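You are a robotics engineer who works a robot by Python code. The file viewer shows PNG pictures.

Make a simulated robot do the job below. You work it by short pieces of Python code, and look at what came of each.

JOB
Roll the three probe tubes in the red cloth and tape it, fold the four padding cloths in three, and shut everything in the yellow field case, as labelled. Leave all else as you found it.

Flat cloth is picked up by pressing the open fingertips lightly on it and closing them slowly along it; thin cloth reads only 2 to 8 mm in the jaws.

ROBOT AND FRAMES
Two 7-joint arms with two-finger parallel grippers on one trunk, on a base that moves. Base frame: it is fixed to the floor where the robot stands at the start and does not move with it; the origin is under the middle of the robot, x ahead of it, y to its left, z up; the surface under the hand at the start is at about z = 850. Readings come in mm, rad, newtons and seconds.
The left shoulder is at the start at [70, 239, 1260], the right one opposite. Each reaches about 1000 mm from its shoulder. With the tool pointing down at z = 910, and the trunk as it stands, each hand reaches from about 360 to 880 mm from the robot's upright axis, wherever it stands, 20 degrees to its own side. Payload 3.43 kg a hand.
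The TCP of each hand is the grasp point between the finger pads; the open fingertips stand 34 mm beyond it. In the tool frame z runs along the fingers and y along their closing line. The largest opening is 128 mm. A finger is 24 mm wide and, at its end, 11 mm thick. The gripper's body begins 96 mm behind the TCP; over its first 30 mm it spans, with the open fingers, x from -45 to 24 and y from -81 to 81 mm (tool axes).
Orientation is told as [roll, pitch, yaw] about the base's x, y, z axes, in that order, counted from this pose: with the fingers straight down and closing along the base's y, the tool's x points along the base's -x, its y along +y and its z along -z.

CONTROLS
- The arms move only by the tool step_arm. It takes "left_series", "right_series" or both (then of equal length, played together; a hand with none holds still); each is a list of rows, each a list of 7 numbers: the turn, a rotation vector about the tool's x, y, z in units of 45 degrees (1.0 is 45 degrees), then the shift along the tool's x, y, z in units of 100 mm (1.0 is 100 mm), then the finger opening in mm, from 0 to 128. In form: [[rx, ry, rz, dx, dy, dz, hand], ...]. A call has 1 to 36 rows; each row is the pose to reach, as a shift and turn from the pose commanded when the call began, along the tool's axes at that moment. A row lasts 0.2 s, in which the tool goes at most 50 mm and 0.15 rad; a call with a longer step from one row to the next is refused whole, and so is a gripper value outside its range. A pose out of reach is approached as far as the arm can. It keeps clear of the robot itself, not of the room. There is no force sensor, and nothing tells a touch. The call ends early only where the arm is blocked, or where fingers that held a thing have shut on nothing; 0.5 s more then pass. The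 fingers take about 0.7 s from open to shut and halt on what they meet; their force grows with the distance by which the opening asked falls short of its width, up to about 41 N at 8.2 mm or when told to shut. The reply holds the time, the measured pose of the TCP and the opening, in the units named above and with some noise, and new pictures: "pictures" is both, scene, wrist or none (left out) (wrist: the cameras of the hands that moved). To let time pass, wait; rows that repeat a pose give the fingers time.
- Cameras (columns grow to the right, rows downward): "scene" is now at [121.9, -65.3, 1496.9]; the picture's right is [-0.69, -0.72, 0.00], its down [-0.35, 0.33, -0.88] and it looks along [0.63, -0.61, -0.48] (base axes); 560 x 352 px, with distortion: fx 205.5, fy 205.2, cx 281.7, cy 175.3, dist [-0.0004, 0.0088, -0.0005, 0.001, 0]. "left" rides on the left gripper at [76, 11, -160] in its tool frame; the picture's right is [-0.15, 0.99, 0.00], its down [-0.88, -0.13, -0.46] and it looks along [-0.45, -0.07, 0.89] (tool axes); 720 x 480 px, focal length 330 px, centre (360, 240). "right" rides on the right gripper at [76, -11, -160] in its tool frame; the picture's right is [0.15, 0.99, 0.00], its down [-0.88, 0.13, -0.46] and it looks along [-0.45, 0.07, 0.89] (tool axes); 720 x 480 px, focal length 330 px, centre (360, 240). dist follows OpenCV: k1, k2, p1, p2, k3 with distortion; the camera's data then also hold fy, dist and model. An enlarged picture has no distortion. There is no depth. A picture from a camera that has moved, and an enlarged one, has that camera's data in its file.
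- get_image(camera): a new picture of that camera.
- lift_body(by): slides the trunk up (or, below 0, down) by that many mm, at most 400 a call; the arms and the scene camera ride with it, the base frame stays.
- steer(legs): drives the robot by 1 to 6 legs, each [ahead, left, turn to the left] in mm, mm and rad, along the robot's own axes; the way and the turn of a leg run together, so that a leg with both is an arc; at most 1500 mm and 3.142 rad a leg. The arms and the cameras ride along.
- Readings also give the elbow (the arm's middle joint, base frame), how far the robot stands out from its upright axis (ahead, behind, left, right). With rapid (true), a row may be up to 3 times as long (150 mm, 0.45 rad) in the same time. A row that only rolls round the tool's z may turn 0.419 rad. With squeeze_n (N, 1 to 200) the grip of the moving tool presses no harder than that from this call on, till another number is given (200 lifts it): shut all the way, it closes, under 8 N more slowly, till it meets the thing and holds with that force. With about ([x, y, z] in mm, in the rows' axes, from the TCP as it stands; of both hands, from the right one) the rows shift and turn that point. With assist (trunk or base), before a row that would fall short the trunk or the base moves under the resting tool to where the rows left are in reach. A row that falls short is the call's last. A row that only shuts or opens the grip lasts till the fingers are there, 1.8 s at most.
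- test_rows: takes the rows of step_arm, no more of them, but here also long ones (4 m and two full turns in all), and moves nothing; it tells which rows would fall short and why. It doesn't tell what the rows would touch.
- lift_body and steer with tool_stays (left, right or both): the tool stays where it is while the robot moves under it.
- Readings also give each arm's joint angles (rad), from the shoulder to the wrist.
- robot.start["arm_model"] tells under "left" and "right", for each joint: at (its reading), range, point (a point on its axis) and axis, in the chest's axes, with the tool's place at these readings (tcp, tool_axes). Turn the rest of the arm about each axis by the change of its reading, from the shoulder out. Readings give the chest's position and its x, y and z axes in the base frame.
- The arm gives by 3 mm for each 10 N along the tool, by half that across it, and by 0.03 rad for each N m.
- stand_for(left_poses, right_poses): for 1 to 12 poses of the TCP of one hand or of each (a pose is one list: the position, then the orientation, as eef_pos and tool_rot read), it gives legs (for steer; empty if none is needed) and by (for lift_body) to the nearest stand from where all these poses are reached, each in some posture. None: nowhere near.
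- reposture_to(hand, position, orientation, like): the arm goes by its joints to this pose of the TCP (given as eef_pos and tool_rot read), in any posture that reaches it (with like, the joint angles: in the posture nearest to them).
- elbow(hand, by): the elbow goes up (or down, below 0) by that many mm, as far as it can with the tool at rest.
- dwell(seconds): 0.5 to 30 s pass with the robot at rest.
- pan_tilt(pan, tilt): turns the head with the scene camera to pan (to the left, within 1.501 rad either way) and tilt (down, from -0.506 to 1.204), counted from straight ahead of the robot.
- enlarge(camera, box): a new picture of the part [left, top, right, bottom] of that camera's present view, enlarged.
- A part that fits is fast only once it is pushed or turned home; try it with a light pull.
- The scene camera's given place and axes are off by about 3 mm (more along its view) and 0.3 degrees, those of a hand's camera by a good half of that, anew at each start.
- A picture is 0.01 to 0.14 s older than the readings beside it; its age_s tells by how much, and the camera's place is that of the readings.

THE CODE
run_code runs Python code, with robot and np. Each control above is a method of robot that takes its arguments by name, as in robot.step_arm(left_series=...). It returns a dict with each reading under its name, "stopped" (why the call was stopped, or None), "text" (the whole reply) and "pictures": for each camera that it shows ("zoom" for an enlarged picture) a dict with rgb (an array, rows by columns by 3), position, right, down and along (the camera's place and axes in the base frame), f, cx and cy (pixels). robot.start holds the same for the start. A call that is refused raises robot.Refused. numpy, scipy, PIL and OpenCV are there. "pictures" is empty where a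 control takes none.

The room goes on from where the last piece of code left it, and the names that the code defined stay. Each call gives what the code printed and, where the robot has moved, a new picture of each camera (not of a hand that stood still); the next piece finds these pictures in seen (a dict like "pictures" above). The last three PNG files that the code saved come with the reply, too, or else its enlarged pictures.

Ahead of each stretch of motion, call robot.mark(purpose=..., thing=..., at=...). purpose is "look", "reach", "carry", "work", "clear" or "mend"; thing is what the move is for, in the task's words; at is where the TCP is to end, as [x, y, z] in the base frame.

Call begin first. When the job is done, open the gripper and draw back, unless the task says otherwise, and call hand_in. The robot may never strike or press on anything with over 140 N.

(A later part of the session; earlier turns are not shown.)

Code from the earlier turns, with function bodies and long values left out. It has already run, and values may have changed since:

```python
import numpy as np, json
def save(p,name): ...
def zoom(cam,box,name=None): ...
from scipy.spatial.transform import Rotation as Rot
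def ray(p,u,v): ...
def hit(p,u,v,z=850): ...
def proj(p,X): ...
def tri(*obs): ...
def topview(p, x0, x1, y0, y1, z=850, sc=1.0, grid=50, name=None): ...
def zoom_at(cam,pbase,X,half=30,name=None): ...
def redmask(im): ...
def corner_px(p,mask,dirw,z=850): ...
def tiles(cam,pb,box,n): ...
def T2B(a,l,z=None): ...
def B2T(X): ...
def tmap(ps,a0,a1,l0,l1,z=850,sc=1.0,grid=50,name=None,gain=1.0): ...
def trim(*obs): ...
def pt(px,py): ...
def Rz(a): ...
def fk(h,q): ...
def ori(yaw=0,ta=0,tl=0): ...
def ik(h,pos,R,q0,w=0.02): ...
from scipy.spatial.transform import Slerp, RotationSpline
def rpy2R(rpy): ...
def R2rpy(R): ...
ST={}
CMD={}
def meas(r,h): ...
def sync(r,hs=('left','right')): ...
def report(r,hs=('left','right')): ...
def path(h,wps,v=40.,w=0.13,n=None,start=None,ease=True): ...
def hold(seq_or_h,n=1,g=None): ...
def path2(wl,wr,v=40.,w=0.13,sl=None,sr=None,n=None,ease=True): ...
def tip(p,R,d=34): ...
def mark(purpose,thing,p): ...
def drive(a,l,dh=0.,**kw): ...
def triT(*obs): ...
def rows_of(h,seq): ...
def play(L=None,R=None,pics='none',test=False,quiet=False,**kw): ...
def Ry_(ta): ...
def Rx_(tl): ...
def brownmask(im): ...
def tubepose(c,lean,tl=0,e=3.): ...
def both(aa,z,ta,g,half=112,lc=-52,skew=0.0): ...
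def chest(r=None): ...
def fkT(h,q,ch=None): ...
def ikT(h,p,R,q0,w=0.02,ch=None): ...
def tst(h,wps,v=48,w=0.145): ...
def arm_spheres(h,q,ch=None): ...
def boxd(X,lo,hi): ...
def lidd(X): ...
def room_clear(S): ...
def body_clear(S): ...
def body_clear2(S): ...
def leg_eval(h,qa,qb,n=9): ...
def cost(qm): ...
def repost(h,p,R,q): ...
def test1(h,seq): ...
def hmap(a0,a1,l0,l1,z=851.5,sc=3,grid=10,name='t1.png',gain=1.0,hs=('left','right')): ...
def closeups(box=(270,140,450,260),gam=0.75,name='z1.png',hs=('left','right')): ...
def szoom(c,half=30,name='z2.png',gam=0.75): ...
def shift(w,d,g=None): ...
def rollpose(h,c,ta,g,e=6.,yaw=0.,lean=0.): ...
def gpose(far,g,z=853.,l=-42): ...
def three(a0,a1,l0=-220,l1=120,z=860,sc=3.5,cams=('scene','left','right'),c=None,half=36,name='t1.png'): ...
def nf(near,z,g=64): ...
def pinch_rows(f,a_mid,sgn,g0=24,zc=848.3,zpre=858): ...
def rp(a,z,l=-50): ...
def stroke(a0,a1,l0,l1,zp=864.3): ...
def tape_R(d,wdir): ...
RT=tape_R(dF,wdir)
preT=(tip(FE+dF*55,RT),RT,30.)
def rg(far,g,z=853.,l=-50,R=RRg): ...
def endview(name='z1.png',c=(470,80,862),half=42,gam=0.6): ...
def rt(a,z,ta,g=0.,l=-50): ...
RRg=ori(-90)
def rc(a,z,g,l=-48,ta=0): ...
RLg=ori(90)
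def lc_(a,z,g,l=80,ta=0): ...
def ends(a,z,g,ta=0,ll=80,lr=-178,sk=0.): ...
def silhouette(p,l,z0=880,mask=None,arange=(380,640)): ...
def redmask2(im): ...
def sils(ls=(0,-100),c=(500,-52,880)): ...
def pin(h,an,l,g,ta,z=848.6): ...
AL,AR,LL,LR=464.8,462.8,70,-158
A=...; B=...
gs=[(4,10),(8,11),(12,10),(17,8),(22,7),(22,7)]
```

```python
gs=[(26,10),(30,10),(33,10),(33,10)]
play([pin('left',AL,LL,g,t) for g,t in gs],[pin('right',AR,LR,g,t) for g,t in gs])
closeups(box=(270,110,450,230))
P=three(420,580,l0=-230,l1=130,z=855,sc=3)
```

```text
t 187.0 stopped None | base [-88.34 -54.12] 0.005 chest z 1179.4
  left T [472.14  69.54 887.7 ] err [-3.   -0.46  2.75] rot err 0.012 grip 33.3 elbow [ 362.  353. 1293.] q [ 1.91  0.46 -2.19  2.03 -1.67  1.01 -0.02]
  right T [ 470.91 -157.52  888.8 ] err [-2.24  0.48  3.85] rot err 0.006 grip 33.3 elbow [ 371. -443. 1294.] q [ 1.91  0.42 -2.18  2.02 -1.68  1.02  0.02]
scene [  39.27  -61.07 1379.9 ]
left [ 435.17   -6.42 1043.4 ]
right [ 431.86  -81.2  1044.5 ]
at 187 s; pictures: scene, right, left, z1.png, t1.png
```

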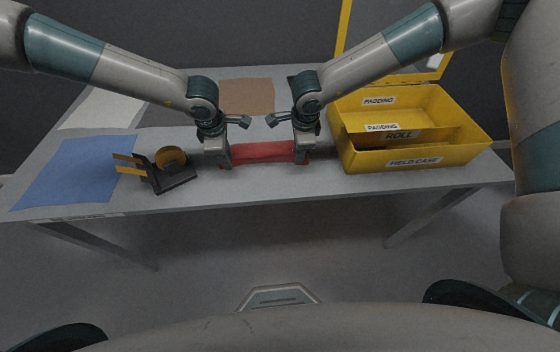

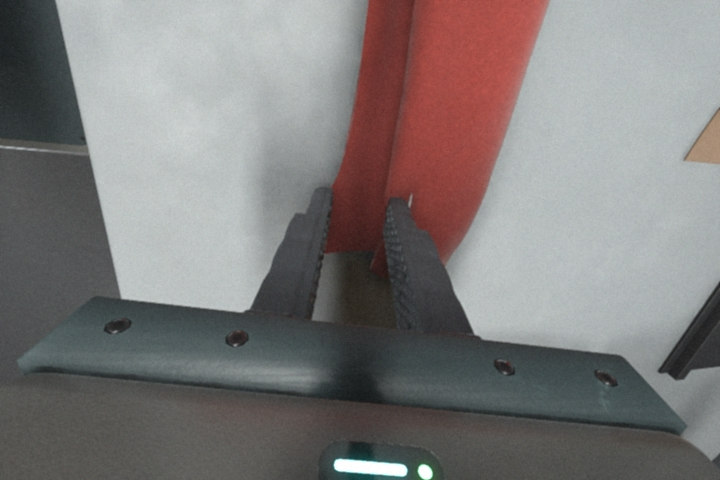

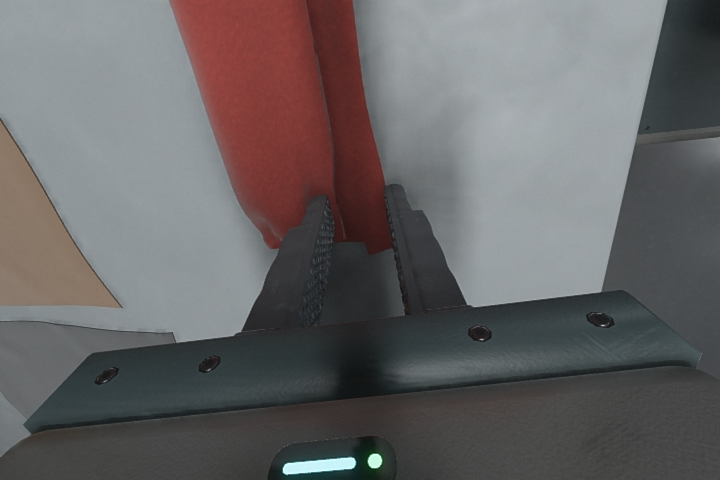

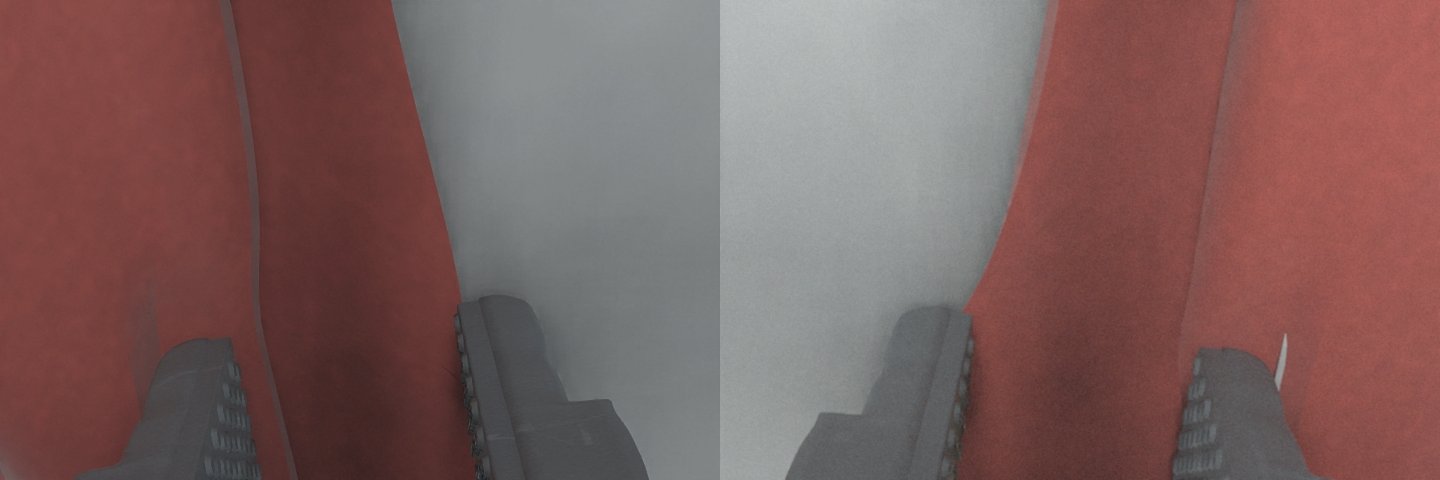

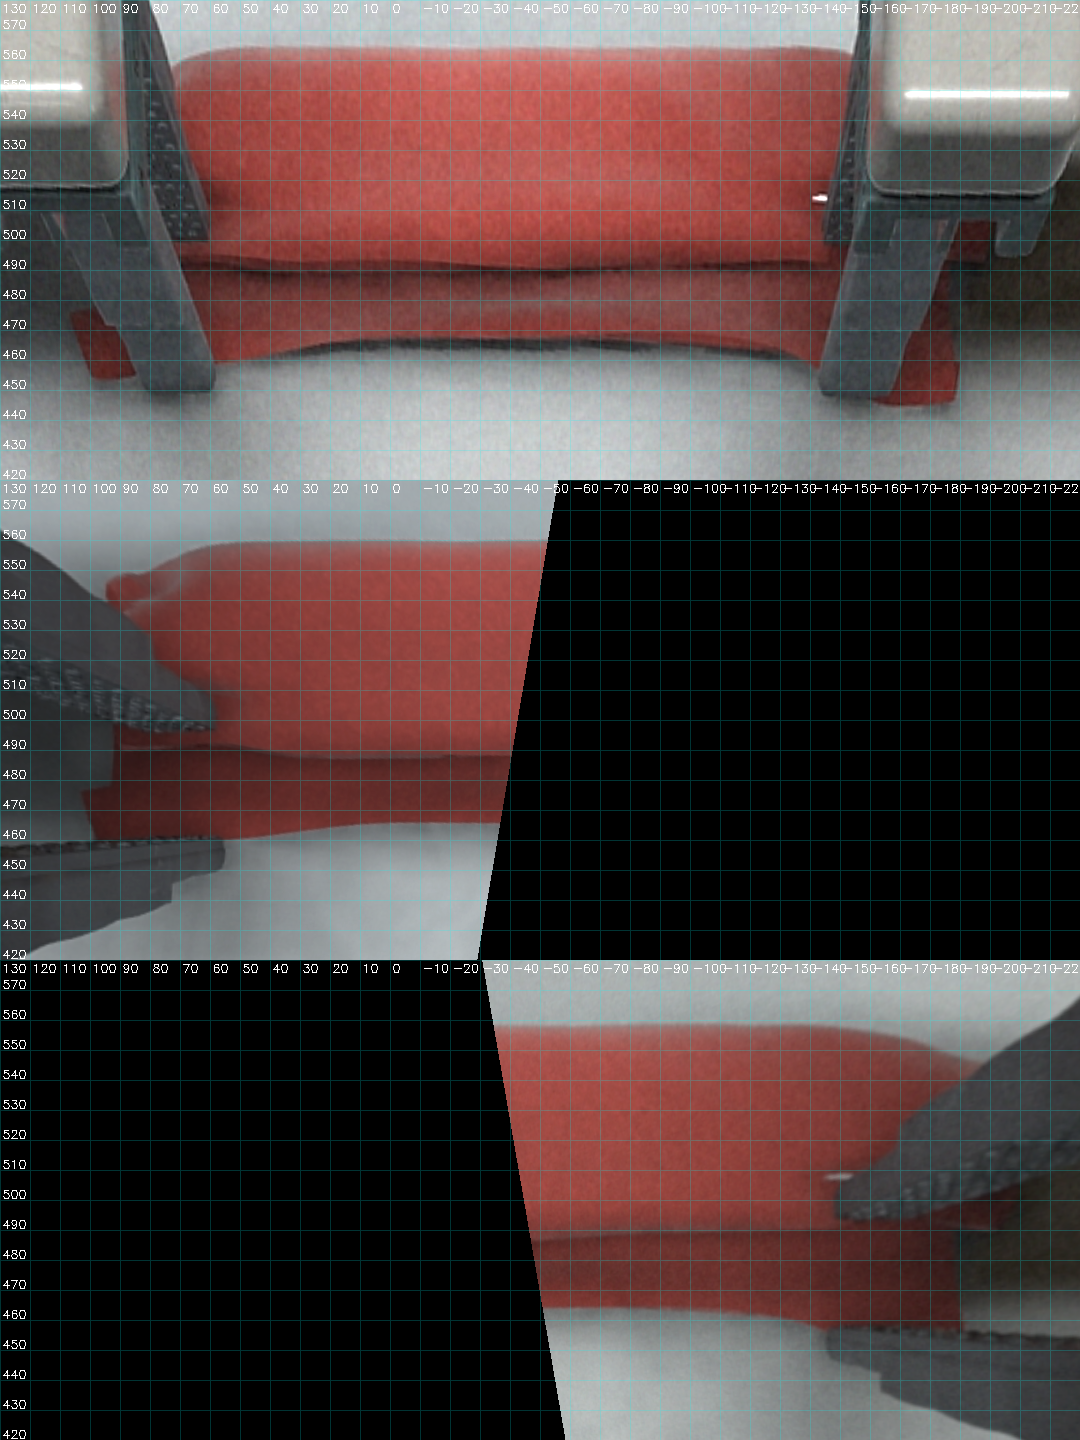

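```python
mark('reach','red cloth tail',lc_(468,866,24,70)[0])
A=[pin('left',AL,LL,28,10),pin('left',AL,LL,24,10,z=851)]; B=[pin('right',AR,LR,28,10),pin('right',AR,LR,24,10,z=851)]
a,b=path2([lc_(470,868,24,70)],[rc(468,868,24,-158)],v=10,w=0.08,sl=A[-1],sr=B[-1])
play(A+a,B+b)
closeups(box=(270,110,450,230))
P=three(420,580,l0=-230,l1=130,z=855,sc=3)
```

```text
t 188.7 stopped None | base [-88.34 -54.12] 0.005 chest z 1178.0
  left T [470.45  70.   901.6 ] err [ 0.45 -0.   -0.4 ] rot err 0.006 grip 23.0 elbow [ 361.  352. 1296.] q [ 1.92  0.46 -2.15  1.92 -1.4   1.07 -0.24]
  right T [ 468.26 -158.79  901.7 ] err [ 0.26 -0.79 -0.3 ] rot err 0.004 grip 23.0 elbow [ 370. -444. 1297.] q [ 1.91  0.43 -2.15  1.92 -1.4   1.07 -0.21]
scene [  42.49  -61.08 1378.2 ]
left [ 459.74   -6.17 1061.1 ]
right [ 456.49  -82.59 1061.7 ]
at 189 s; pictures: scene, right, left, z1.png, t1.png
```

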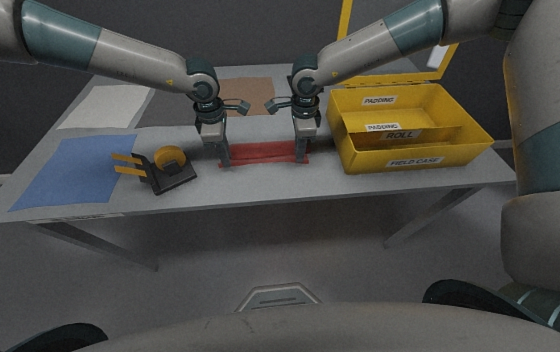

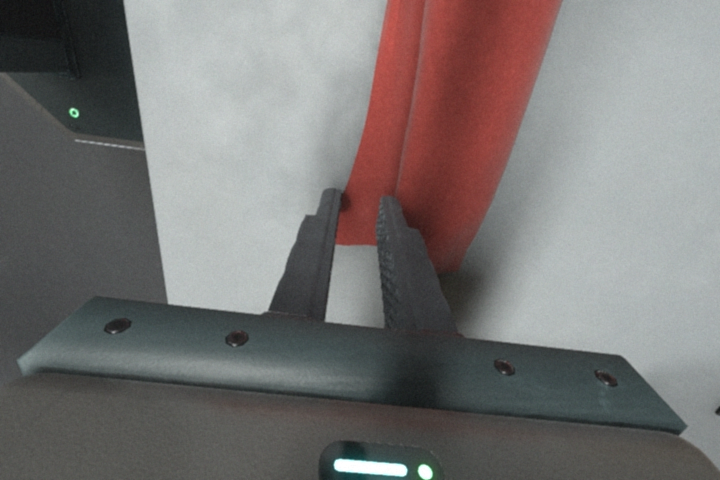

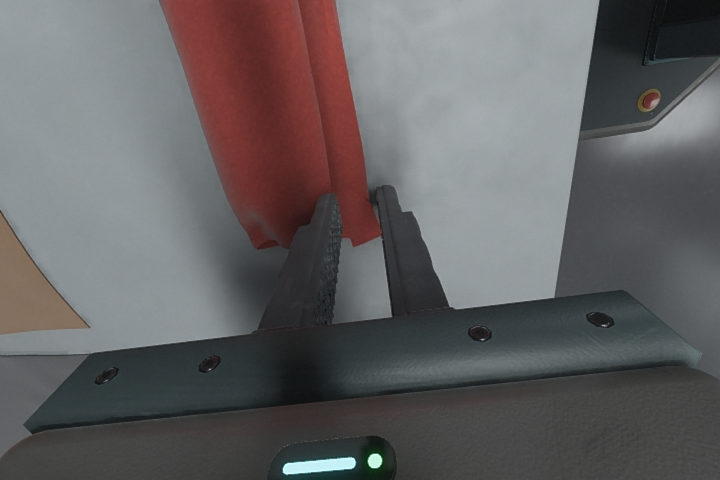

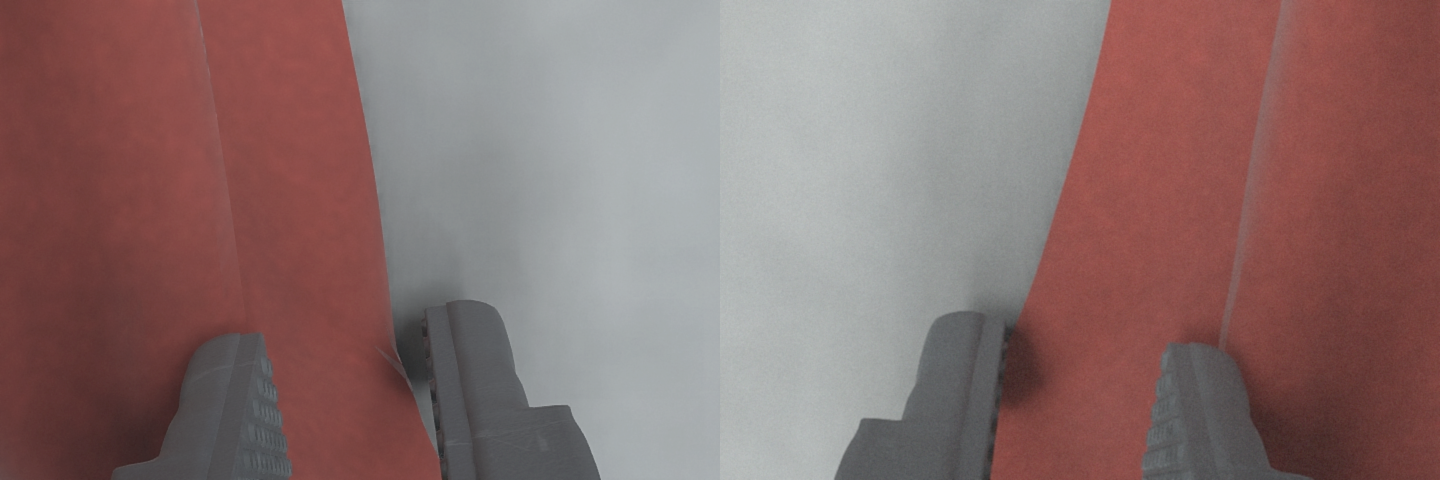

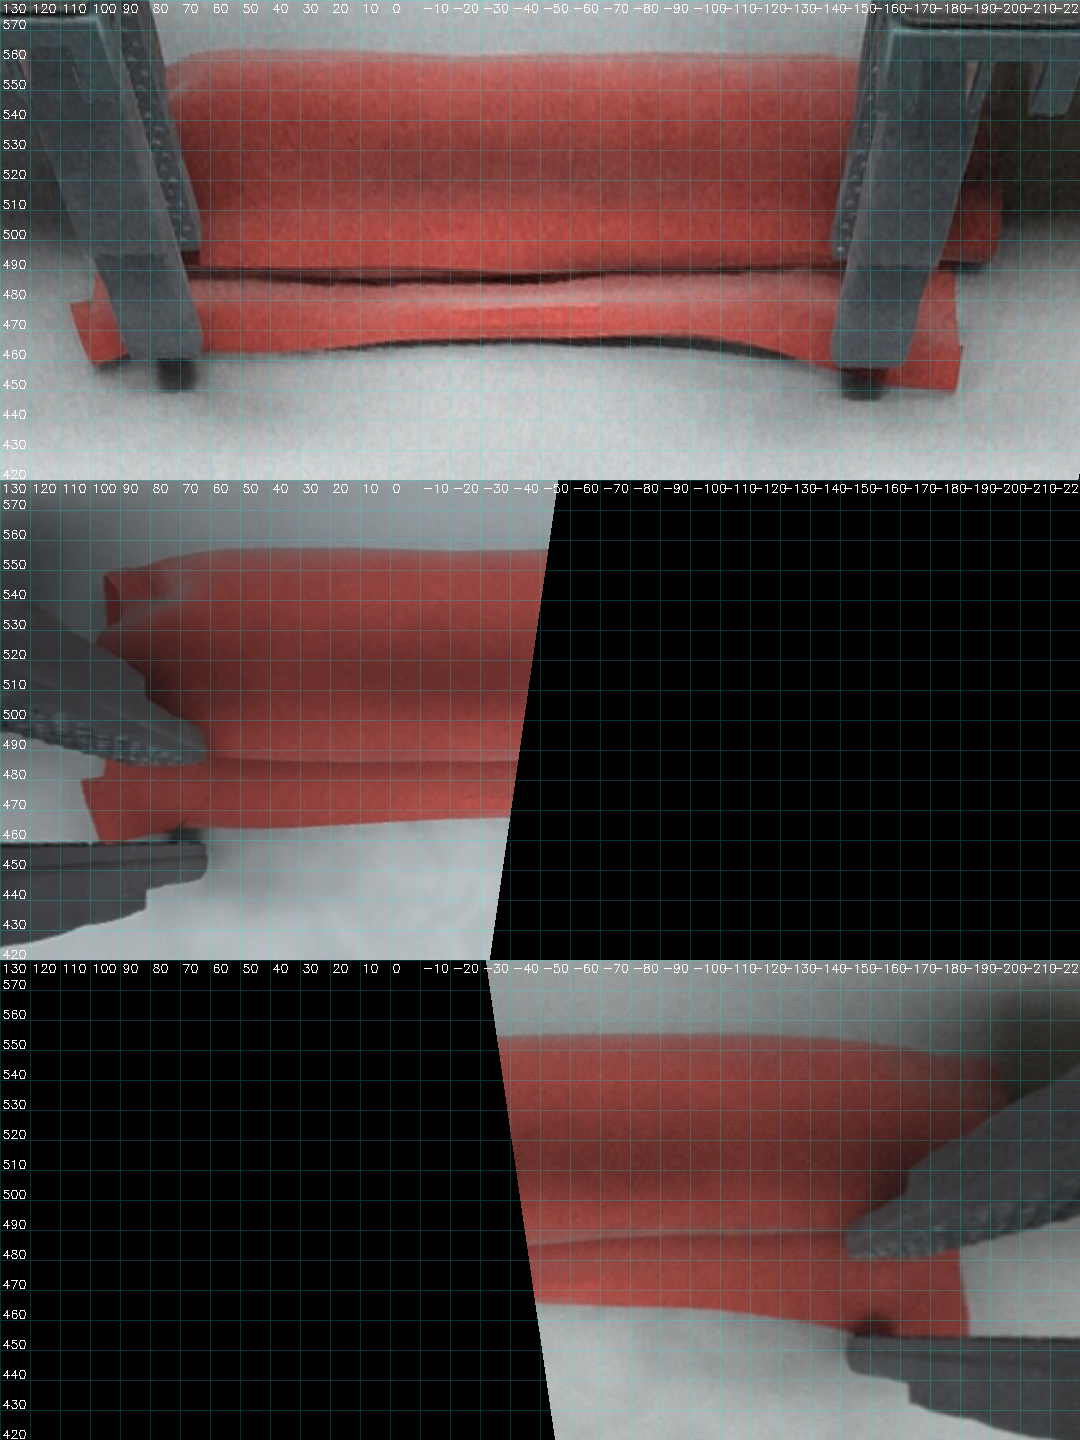

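```python
AF=486.5; gl,gr=21,26
def pz(h,g,z,ta=1.5):
    R=Ry_(ta)@(RLg if h=='left' else RRg)
    return (tip((AF-max(g,3)/2,LL if h=='left' else LR,z),R),R,g)
mark('reach','red cloth tail',pz('left',3,848.5)[0])
A,B=path2([pz('left',gl,858),pz('left',gl,849.5)],[pz('right',gr,858),pz('right',gr,849.5)],v=8)
for u in np.linspace(1,0,8):
    A.append(pz('left',gl*u,848.5)); B.append(pz('right',gr*u,848.5))
A.append(A[-1]);B.append(B[-1])
play(A,B)
closeups(box=(270,110,450,230))
```

```text
t 196.2 stopped None | base [-88.34 -54.12] 0.005 chest z 1178.1
  left T [483.41  69.43 885.5 ] err [-0.7  -0.57  3.01] rot err 0.007 grip 3.2 elbow [ 367.  348. 1283.] q [ 1.88  0.45 -2.16  1.89 -1.45  1.05 -0.24]
  right T [ 483.39 -158.63  885.2 ] err [-0.72 -0.63  2.71] rot err 0.006 grip 1.6 elbow [ 376. -439. 1283.] q [ 1.88  0.41 -2.16  1.87 -1.44  1.05 -0.21]
at 196 s; pictures: scene, right, left, z1.png
```

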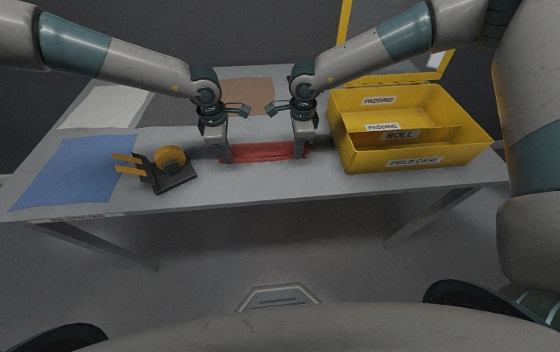

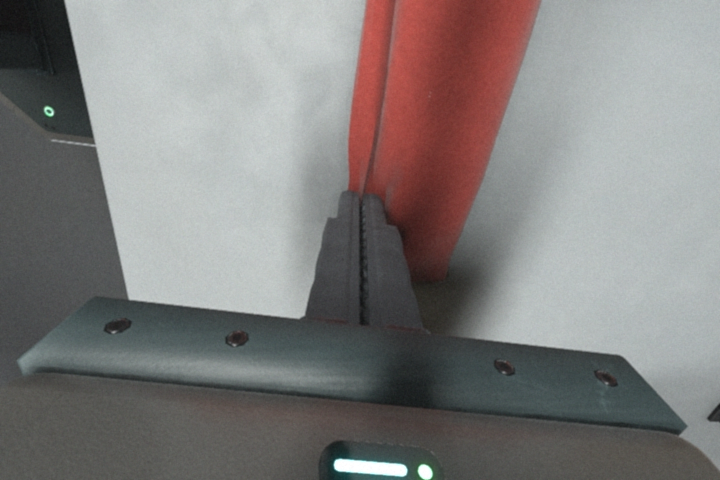

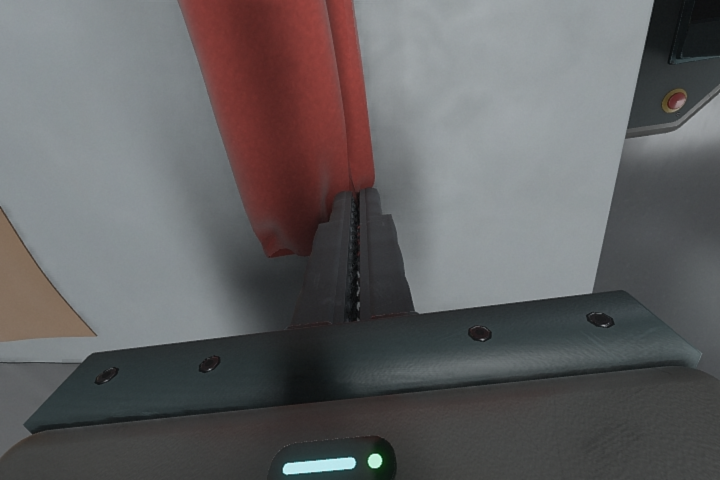

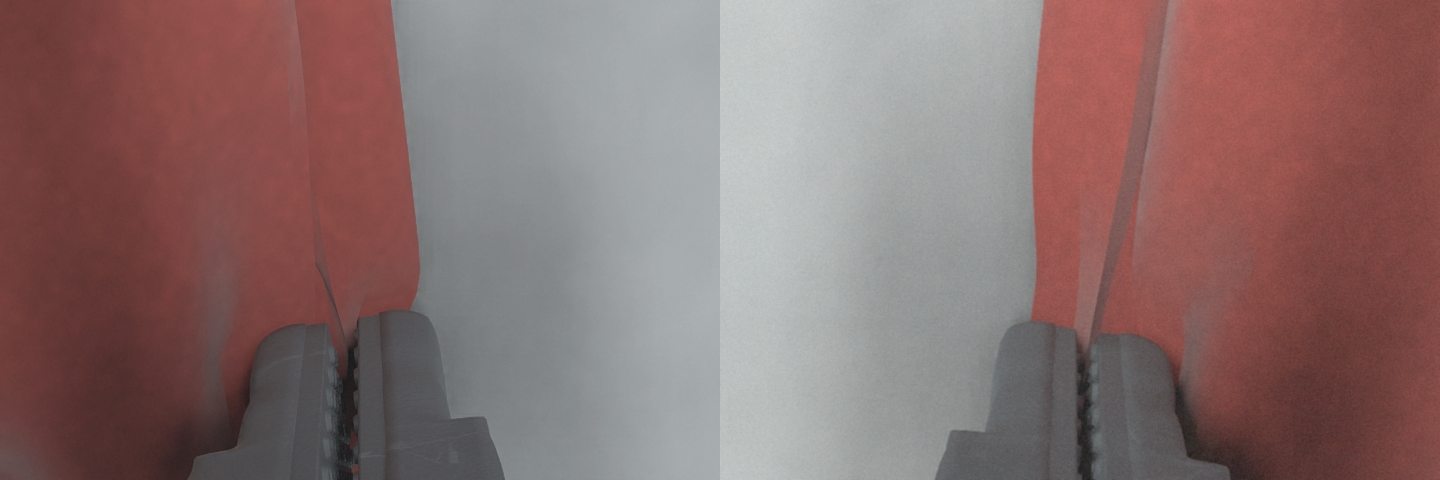

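```python
def bp(a,z,ta,g=0,dl=0): return lc_(a,z,g,LL+dl,ta),rc(a,z,g,LR-dl,ta)
mark('work','red cloth tail',bp(497,880,-12)[0][0])
W=[bp(486,860,0),bp(490,871,-5),bp(497,880,-12)]
A,B=path2([w[0] for w in W],[w[1] for w in W],v=9,w=0.08)
play(A,B)
closeups(box=(250,90,470,237))
szoom((510,-45,865),half=36)
```

```text
t 197.8 stopped None | base [-88.34 -54.12] 0.005 chest z 1178.1
  left T [503.65  69.9  913.2 ] err [-0.42 -0.1  -0.06] rot err 0.007 grip 1.6 elbow [ 376.  334. 1271.] q [ 1.84  0.42 -2.08  1.63 -1.14  1.27 -0.54]
  right T [ 503.57 -158.28  913.  ] err [-0.5  -0.28 -0.26] rot err 0.005 grip 1.6 elbow [ 383. -427. 1270.] q [ 1.84  0.39 -2.07  1.62 -1.14  1.27 -0.51]
at 198 s; pictures: scene, right, left, z1.png, z2.png
```

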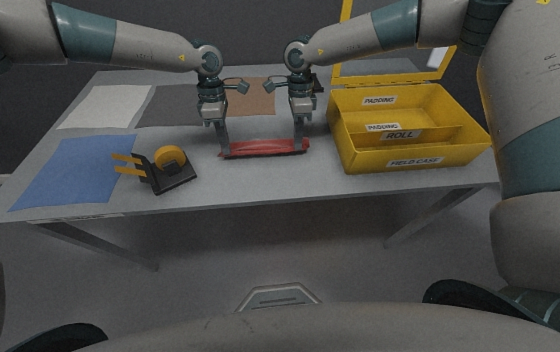

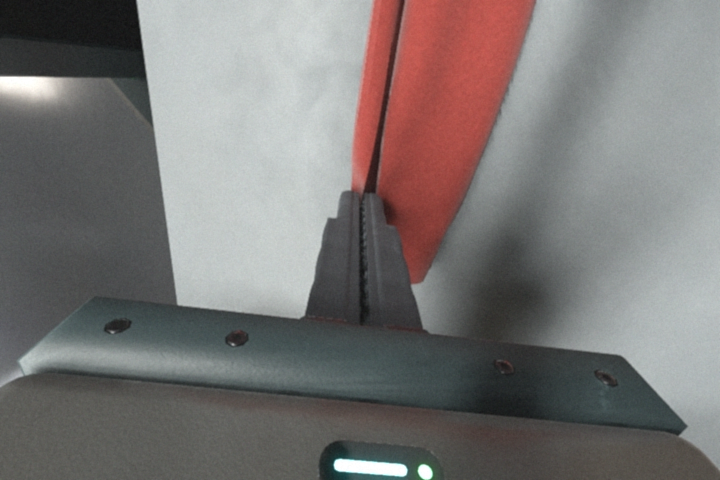

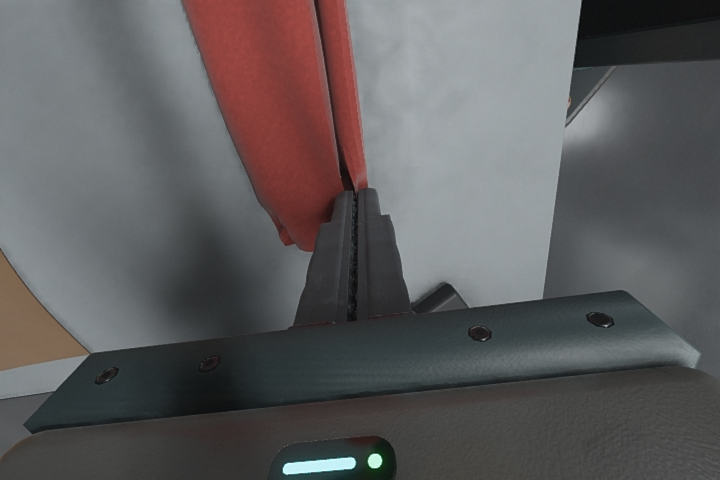

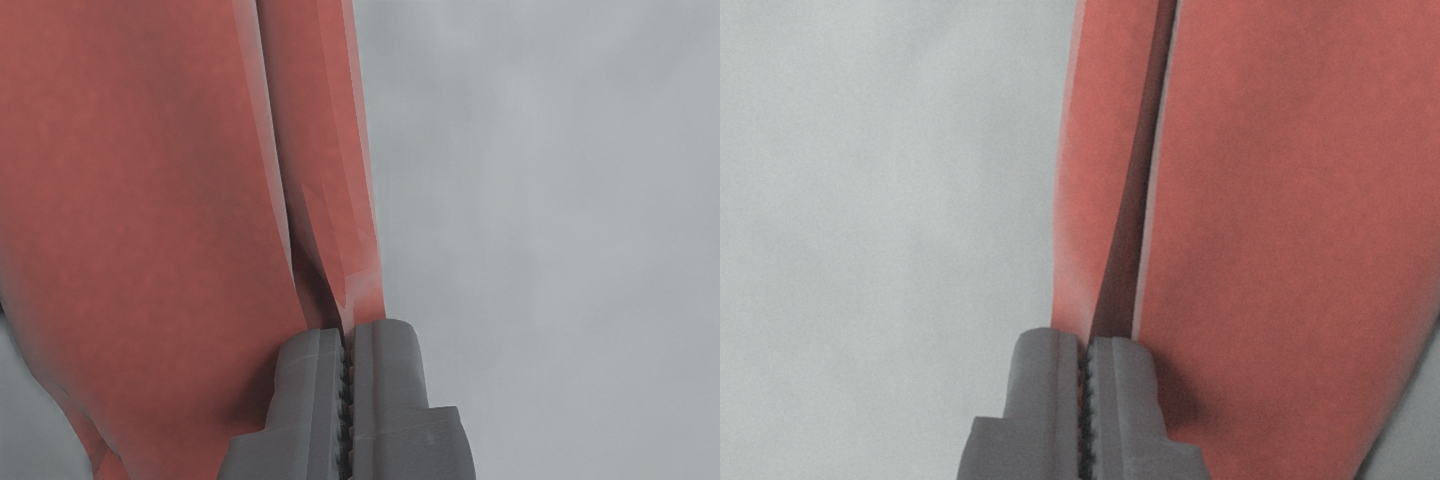

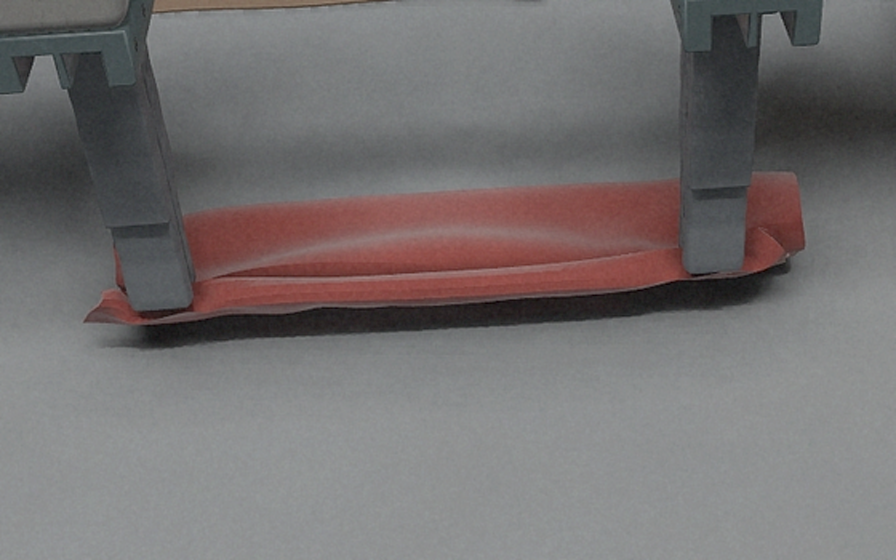

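```python
W=[bp(508,881,-24),bp(519,877,-36)]
A,B=path2([w[0] for w in W],[w[1] for w in W],v=8,w=0.09)
t=play(A,B,test=True)
mark('work','red cloth tail',W[-1][0][0])
if 'short' not in t['text'] or 'none' in t['text'].lower():
    play(A,B)
    closeups(box=(250,90,470,237))
    szoom((520,-45,865),half=36)
```

```text
6 rows: every row is in reach
t 199.9 stopped None | base [-88.34 -54.12] 0.005 chest z 1178.3
  left T [538.9   70.29 904.3 ] err [-0.08  0.29 -0.21] rot err 0.008 grip 1.6 elbow [ 407.  255. 1200.] q [ 1.66  0.23 -2.05  1.01 -0.84  1.72 -0.91]
  right T [ 538.75 -158.02  904.4 ] err [-0.24 -0.02 -0.11] rot err 0.006 grip 1.6 elbow [ 410. -352. 1196.] q [ 1.64  0.21 -2.02  1.   -0.86  1.73 -0.87]
at 200 s; pictures: scene, right, left, z1.png, z2.png
```

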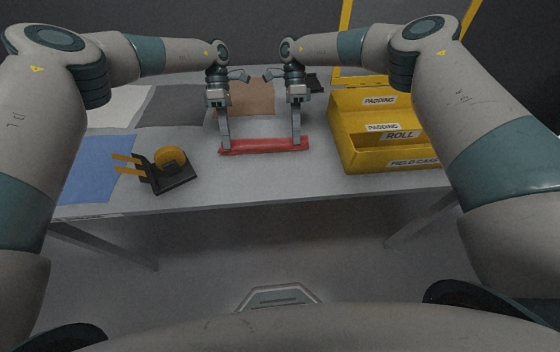

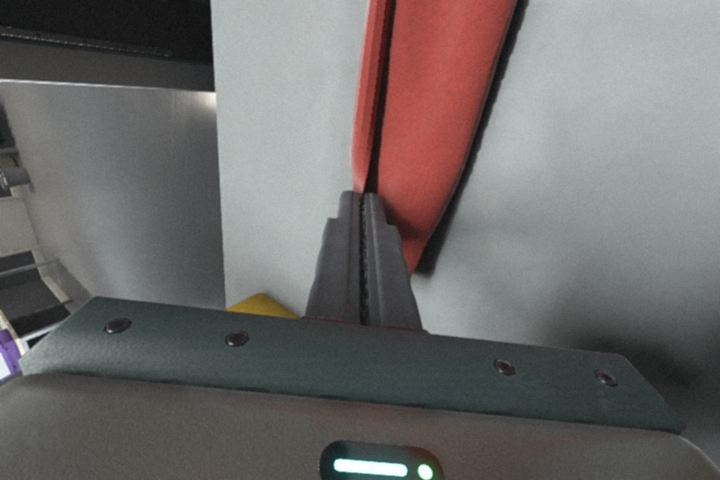

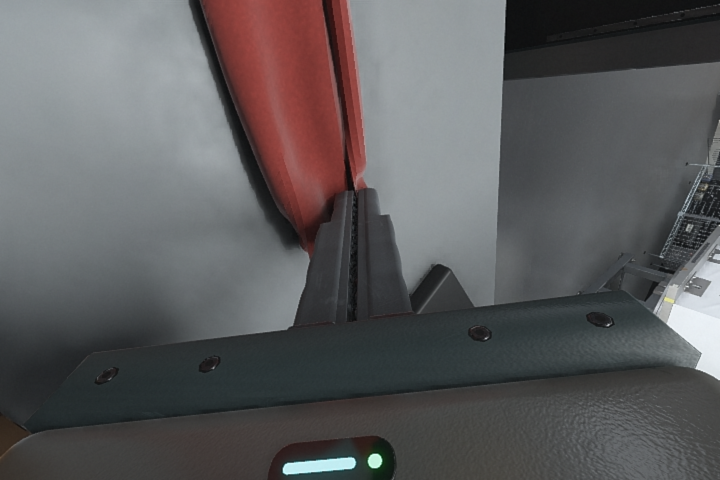

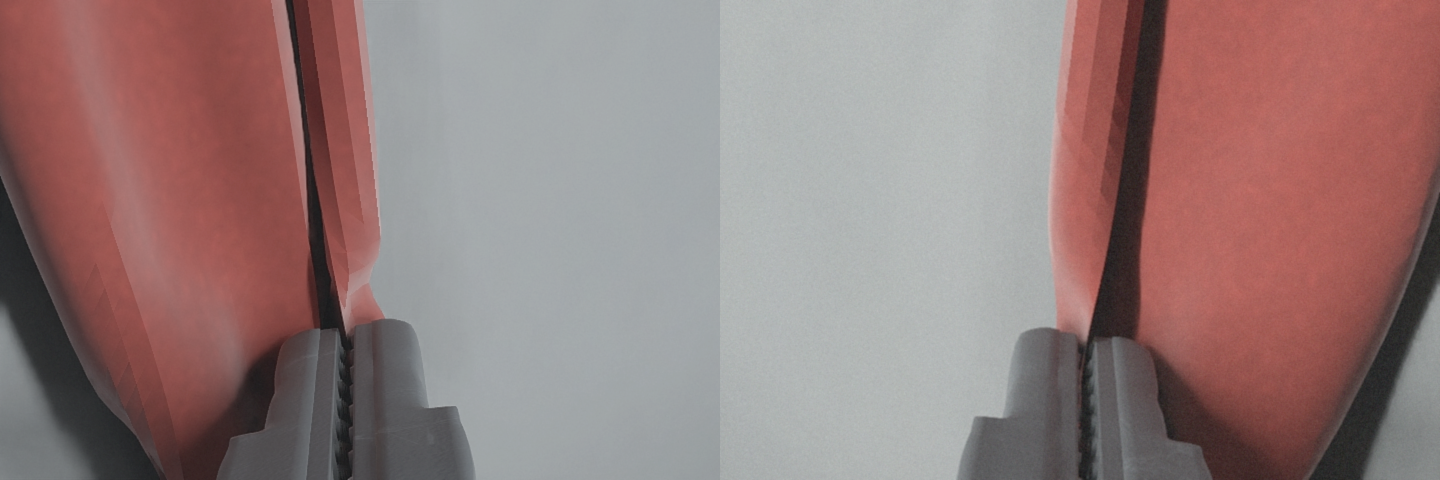

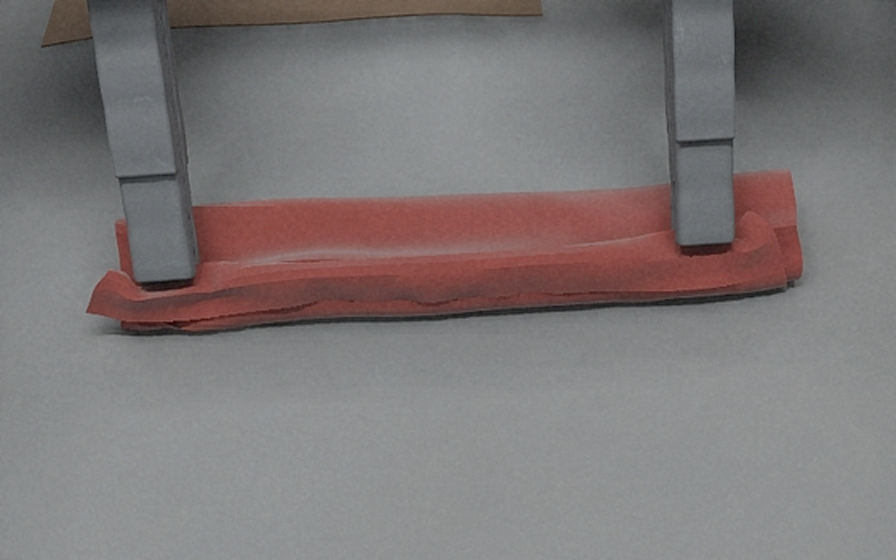

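```python
P=three(460,620,l0=-230,l1=130,z=862,sc=3)
try:
    print(sils())
except Exception as e: print(e)
```

```text
scene [  43.68  -60.85 1378.4 ]
left [ 624.12   -4.6  1040.3 ]
right [ 622.7   -81.96 1040.5 ]
0 near scene 489.0 -0.89 hand 509.5 0.72 -> 499.5 866.0
0 far scene 558.0 -1.03 hand 576.5 0.3 -> 571.9 864.5
-100 near scene 487.5 -0.89 hand 507.0 0.72 -> 497.4 866.6
-100 far scene 552.0 -1.02 hand 576.0 0.29 -> 570.2 860.1
None
at 200 s; pictures: t1.png
```

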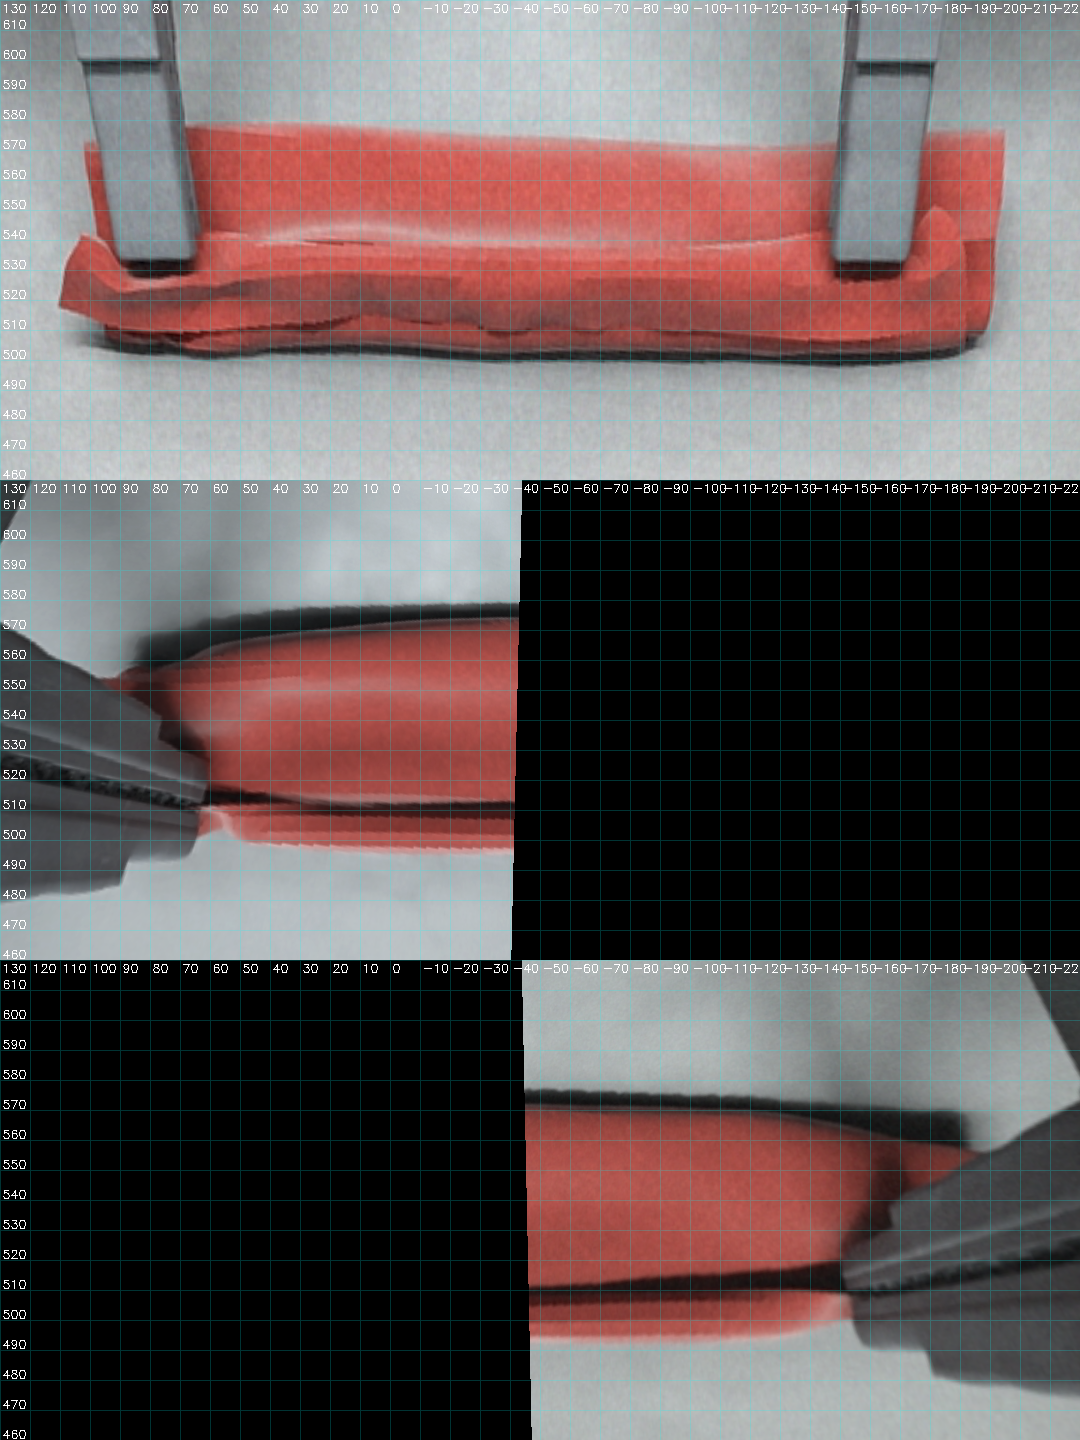

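```python
W=[bp(527,874.5,-40)]
A,B=path2([w[0] for w in W],[w[1] for w in W],v=5,w=0.05)
Lp,Rl,_=A[-1]; nrm=np.array([-np.cos(np.radians(40)),0,np.sin(np.radians(40))])
rel=[(Lp+nrm*g/2,Rl,g) for g in (7,14,20)]
back=path('left',[(Lp+nrm*12-Rl[:,2]*22,Rl,24),(Lp+nrm*25-Rl[:,2]*40+np.array([-10,8,20]),Ry_(8)@Rl,26)],v=15,w=0.1,start=rel[-1])
t=play(A+rel+back,B,test=True)
if 'every row' in t['text']:
    mark('work','red cloth flap',A[-1][0]); play(A,B,quiet=True)
    szoom((525,-45,865),half=36,name='z0.png')
    mark('clear','red cloth flap',back[-1][0]); play(rel+back)
    szoom((525,-45,865),half=36)
    closeups(box=(200,0,520,213))
```

```text
11 rows: every row is in reach
t 203.1 stopped None | base [-88.31 -54.22] 0.005 chest z 1178.2
  left T [545.77  78.28 966.8 ] err [ 0.36  0.28 -0.46] rot err 0.003 grip 24.6 elbow [ 398.  275. 1244.] q [ 1.76  0.27 -2.01  1.09 -0.86  1.74 -0.86]
at 203 s; pictures: scene, right, left, z0.png, z2.png, z1.png
```

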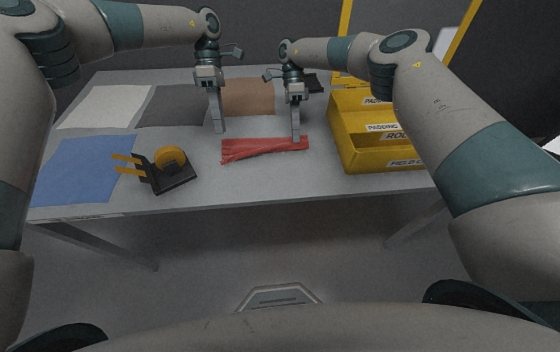

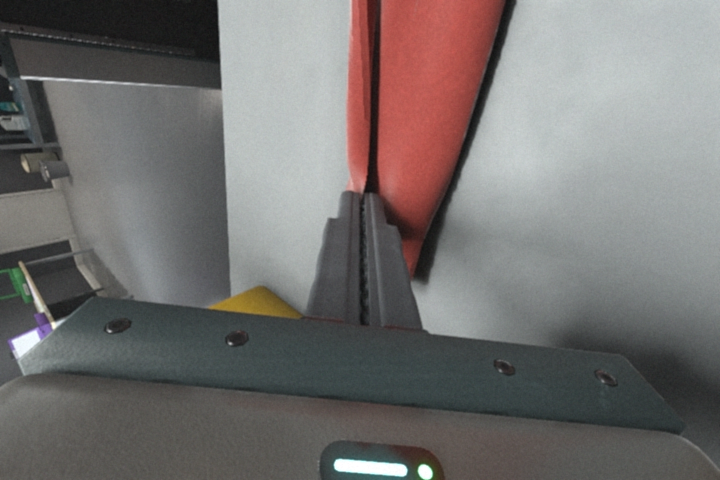

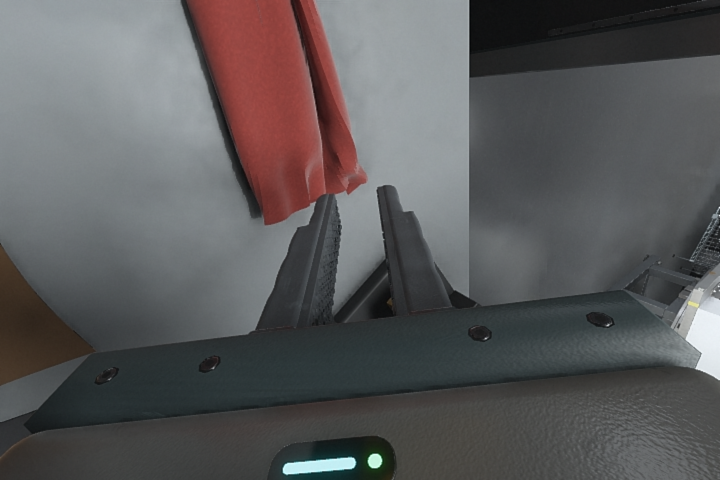

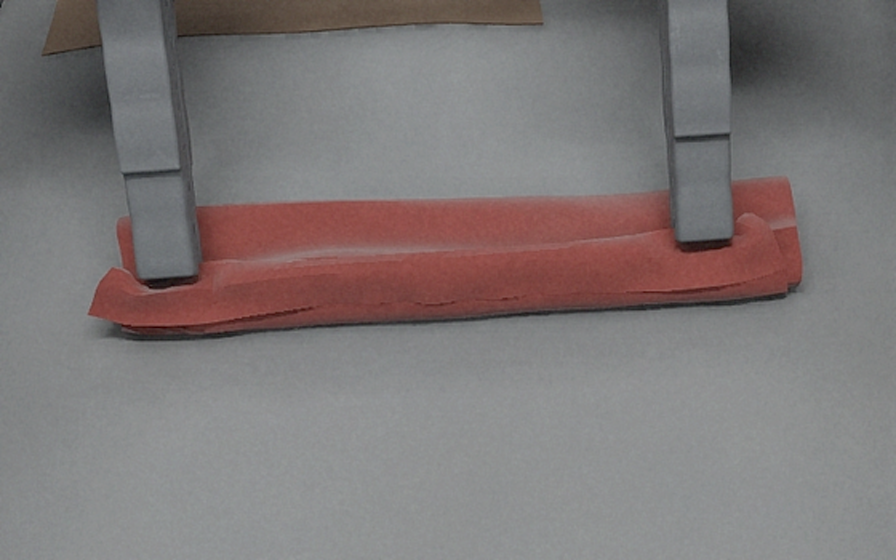

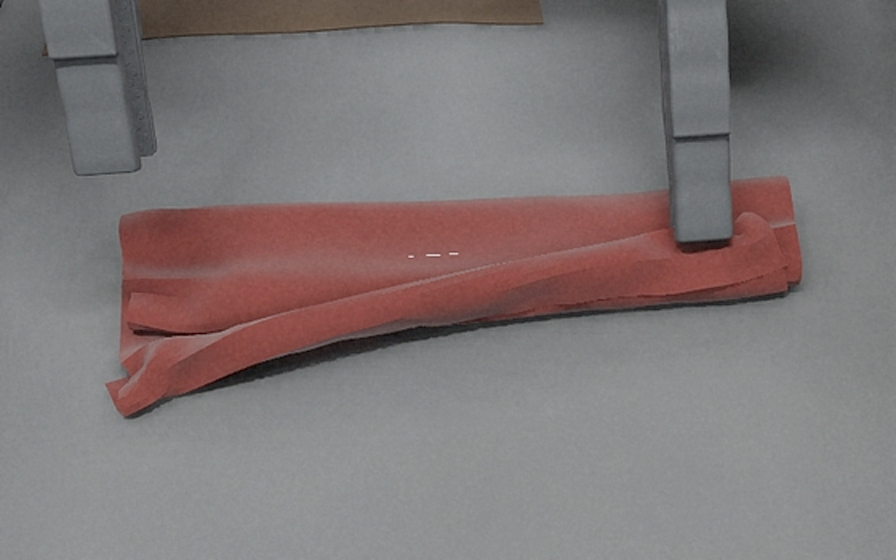

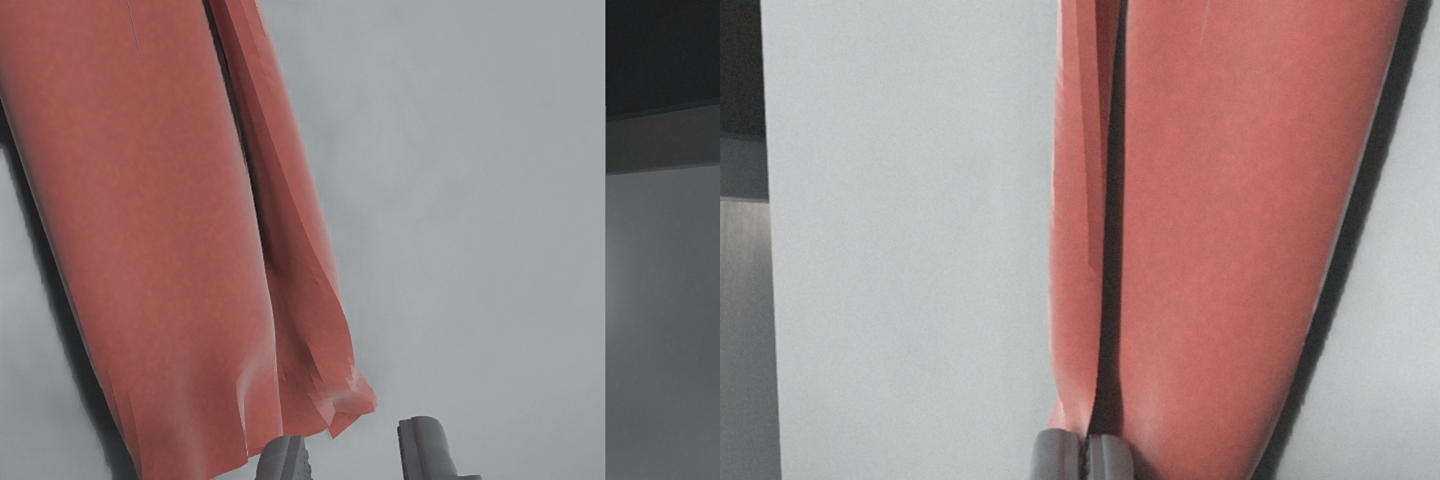

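```python
R0=CMD['left'][1]
sl=Slerp([0,1],Rot.from_matrix([R0,RT]))
Wp=[(np.array([515,130,1045.]),sl(0.3).as_matrix(),30),(np.array([450,270,1085.]),sl(0.7).as_matrix(),30),(preT[0]+RT[:,2]*8,RT,30)]
A=path('left',Wp,v=42,w=0.13)
q=ST['r']['left_joint angles']
for p,R,g in A[1::2]+A[-1:]:
    q,ep,er,pts=ikT('left',p,R,q); print(p.round(0),q.round(2),round(ep,1),round(er,3))
t=play(A,test=True)
if 'every row' in t['text']:
    mark('reach','tape strip',A[-1][0]); play(A)
    closeups(box=(270,100,450,220),hs=('left',))
    szoom((420,320,970),half=30)
```

```text
[538.  88. 994.] [ 1.82  0.34 -1.98  1.21 -0.9   1.69 -0.9 ] 0.0 0.0
[ 521.  119. 1036.] [ 1.92  0.51 -1.92  1.48 -0.99  1.57 -0.98] 0.0 0.0
[ 498.  163. 1062.] [ 1.98  0.71 -1.87  1.71 -1.1   1.48 -1.1 ] 0.0 0.0
[ 470.  226. 1080.] [ 2.02  0.97 -1.82  1.89 -1.17  1.41 -1.31] 0.0 0.0
[ 442.  288. 1084.] [ 2.02  1.22 -1.77  2.   -1.2   1.34 -1.61] 0.0 0.0
[ 416.  350. 1061.] [ 1.98  1.46 -1.78  2.02 -1.15  1.23 -2.03] 0.0 0.0
[ 403.  381. 1043.] [ 1.95  1.57 -1.81  1.98 -1.09  1.18 -2.3 ] 0.0 0.0
[ 403.  381. 1043.] [ 1.95  1.57 -1.81  1.98 -1.09  1.18 -2.3 ] 0.0 0.0
14 rows: every row is in reach
t 207.4 stopped None | base [-88.34 -54.12] 0.005 chest z 1179.0
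  left T [ 402.31  380.93 1042.5 ] err [-0.29 -0.11 -0.39] rot err 0.005 grip 29.4 elbow [  12.  614. 1184.] q [ 1.93  1.57 -1.78  2.   -1.09  1.18 -2.29]
at 207 s; pictures: scene, left, z1.png, z2.png
```

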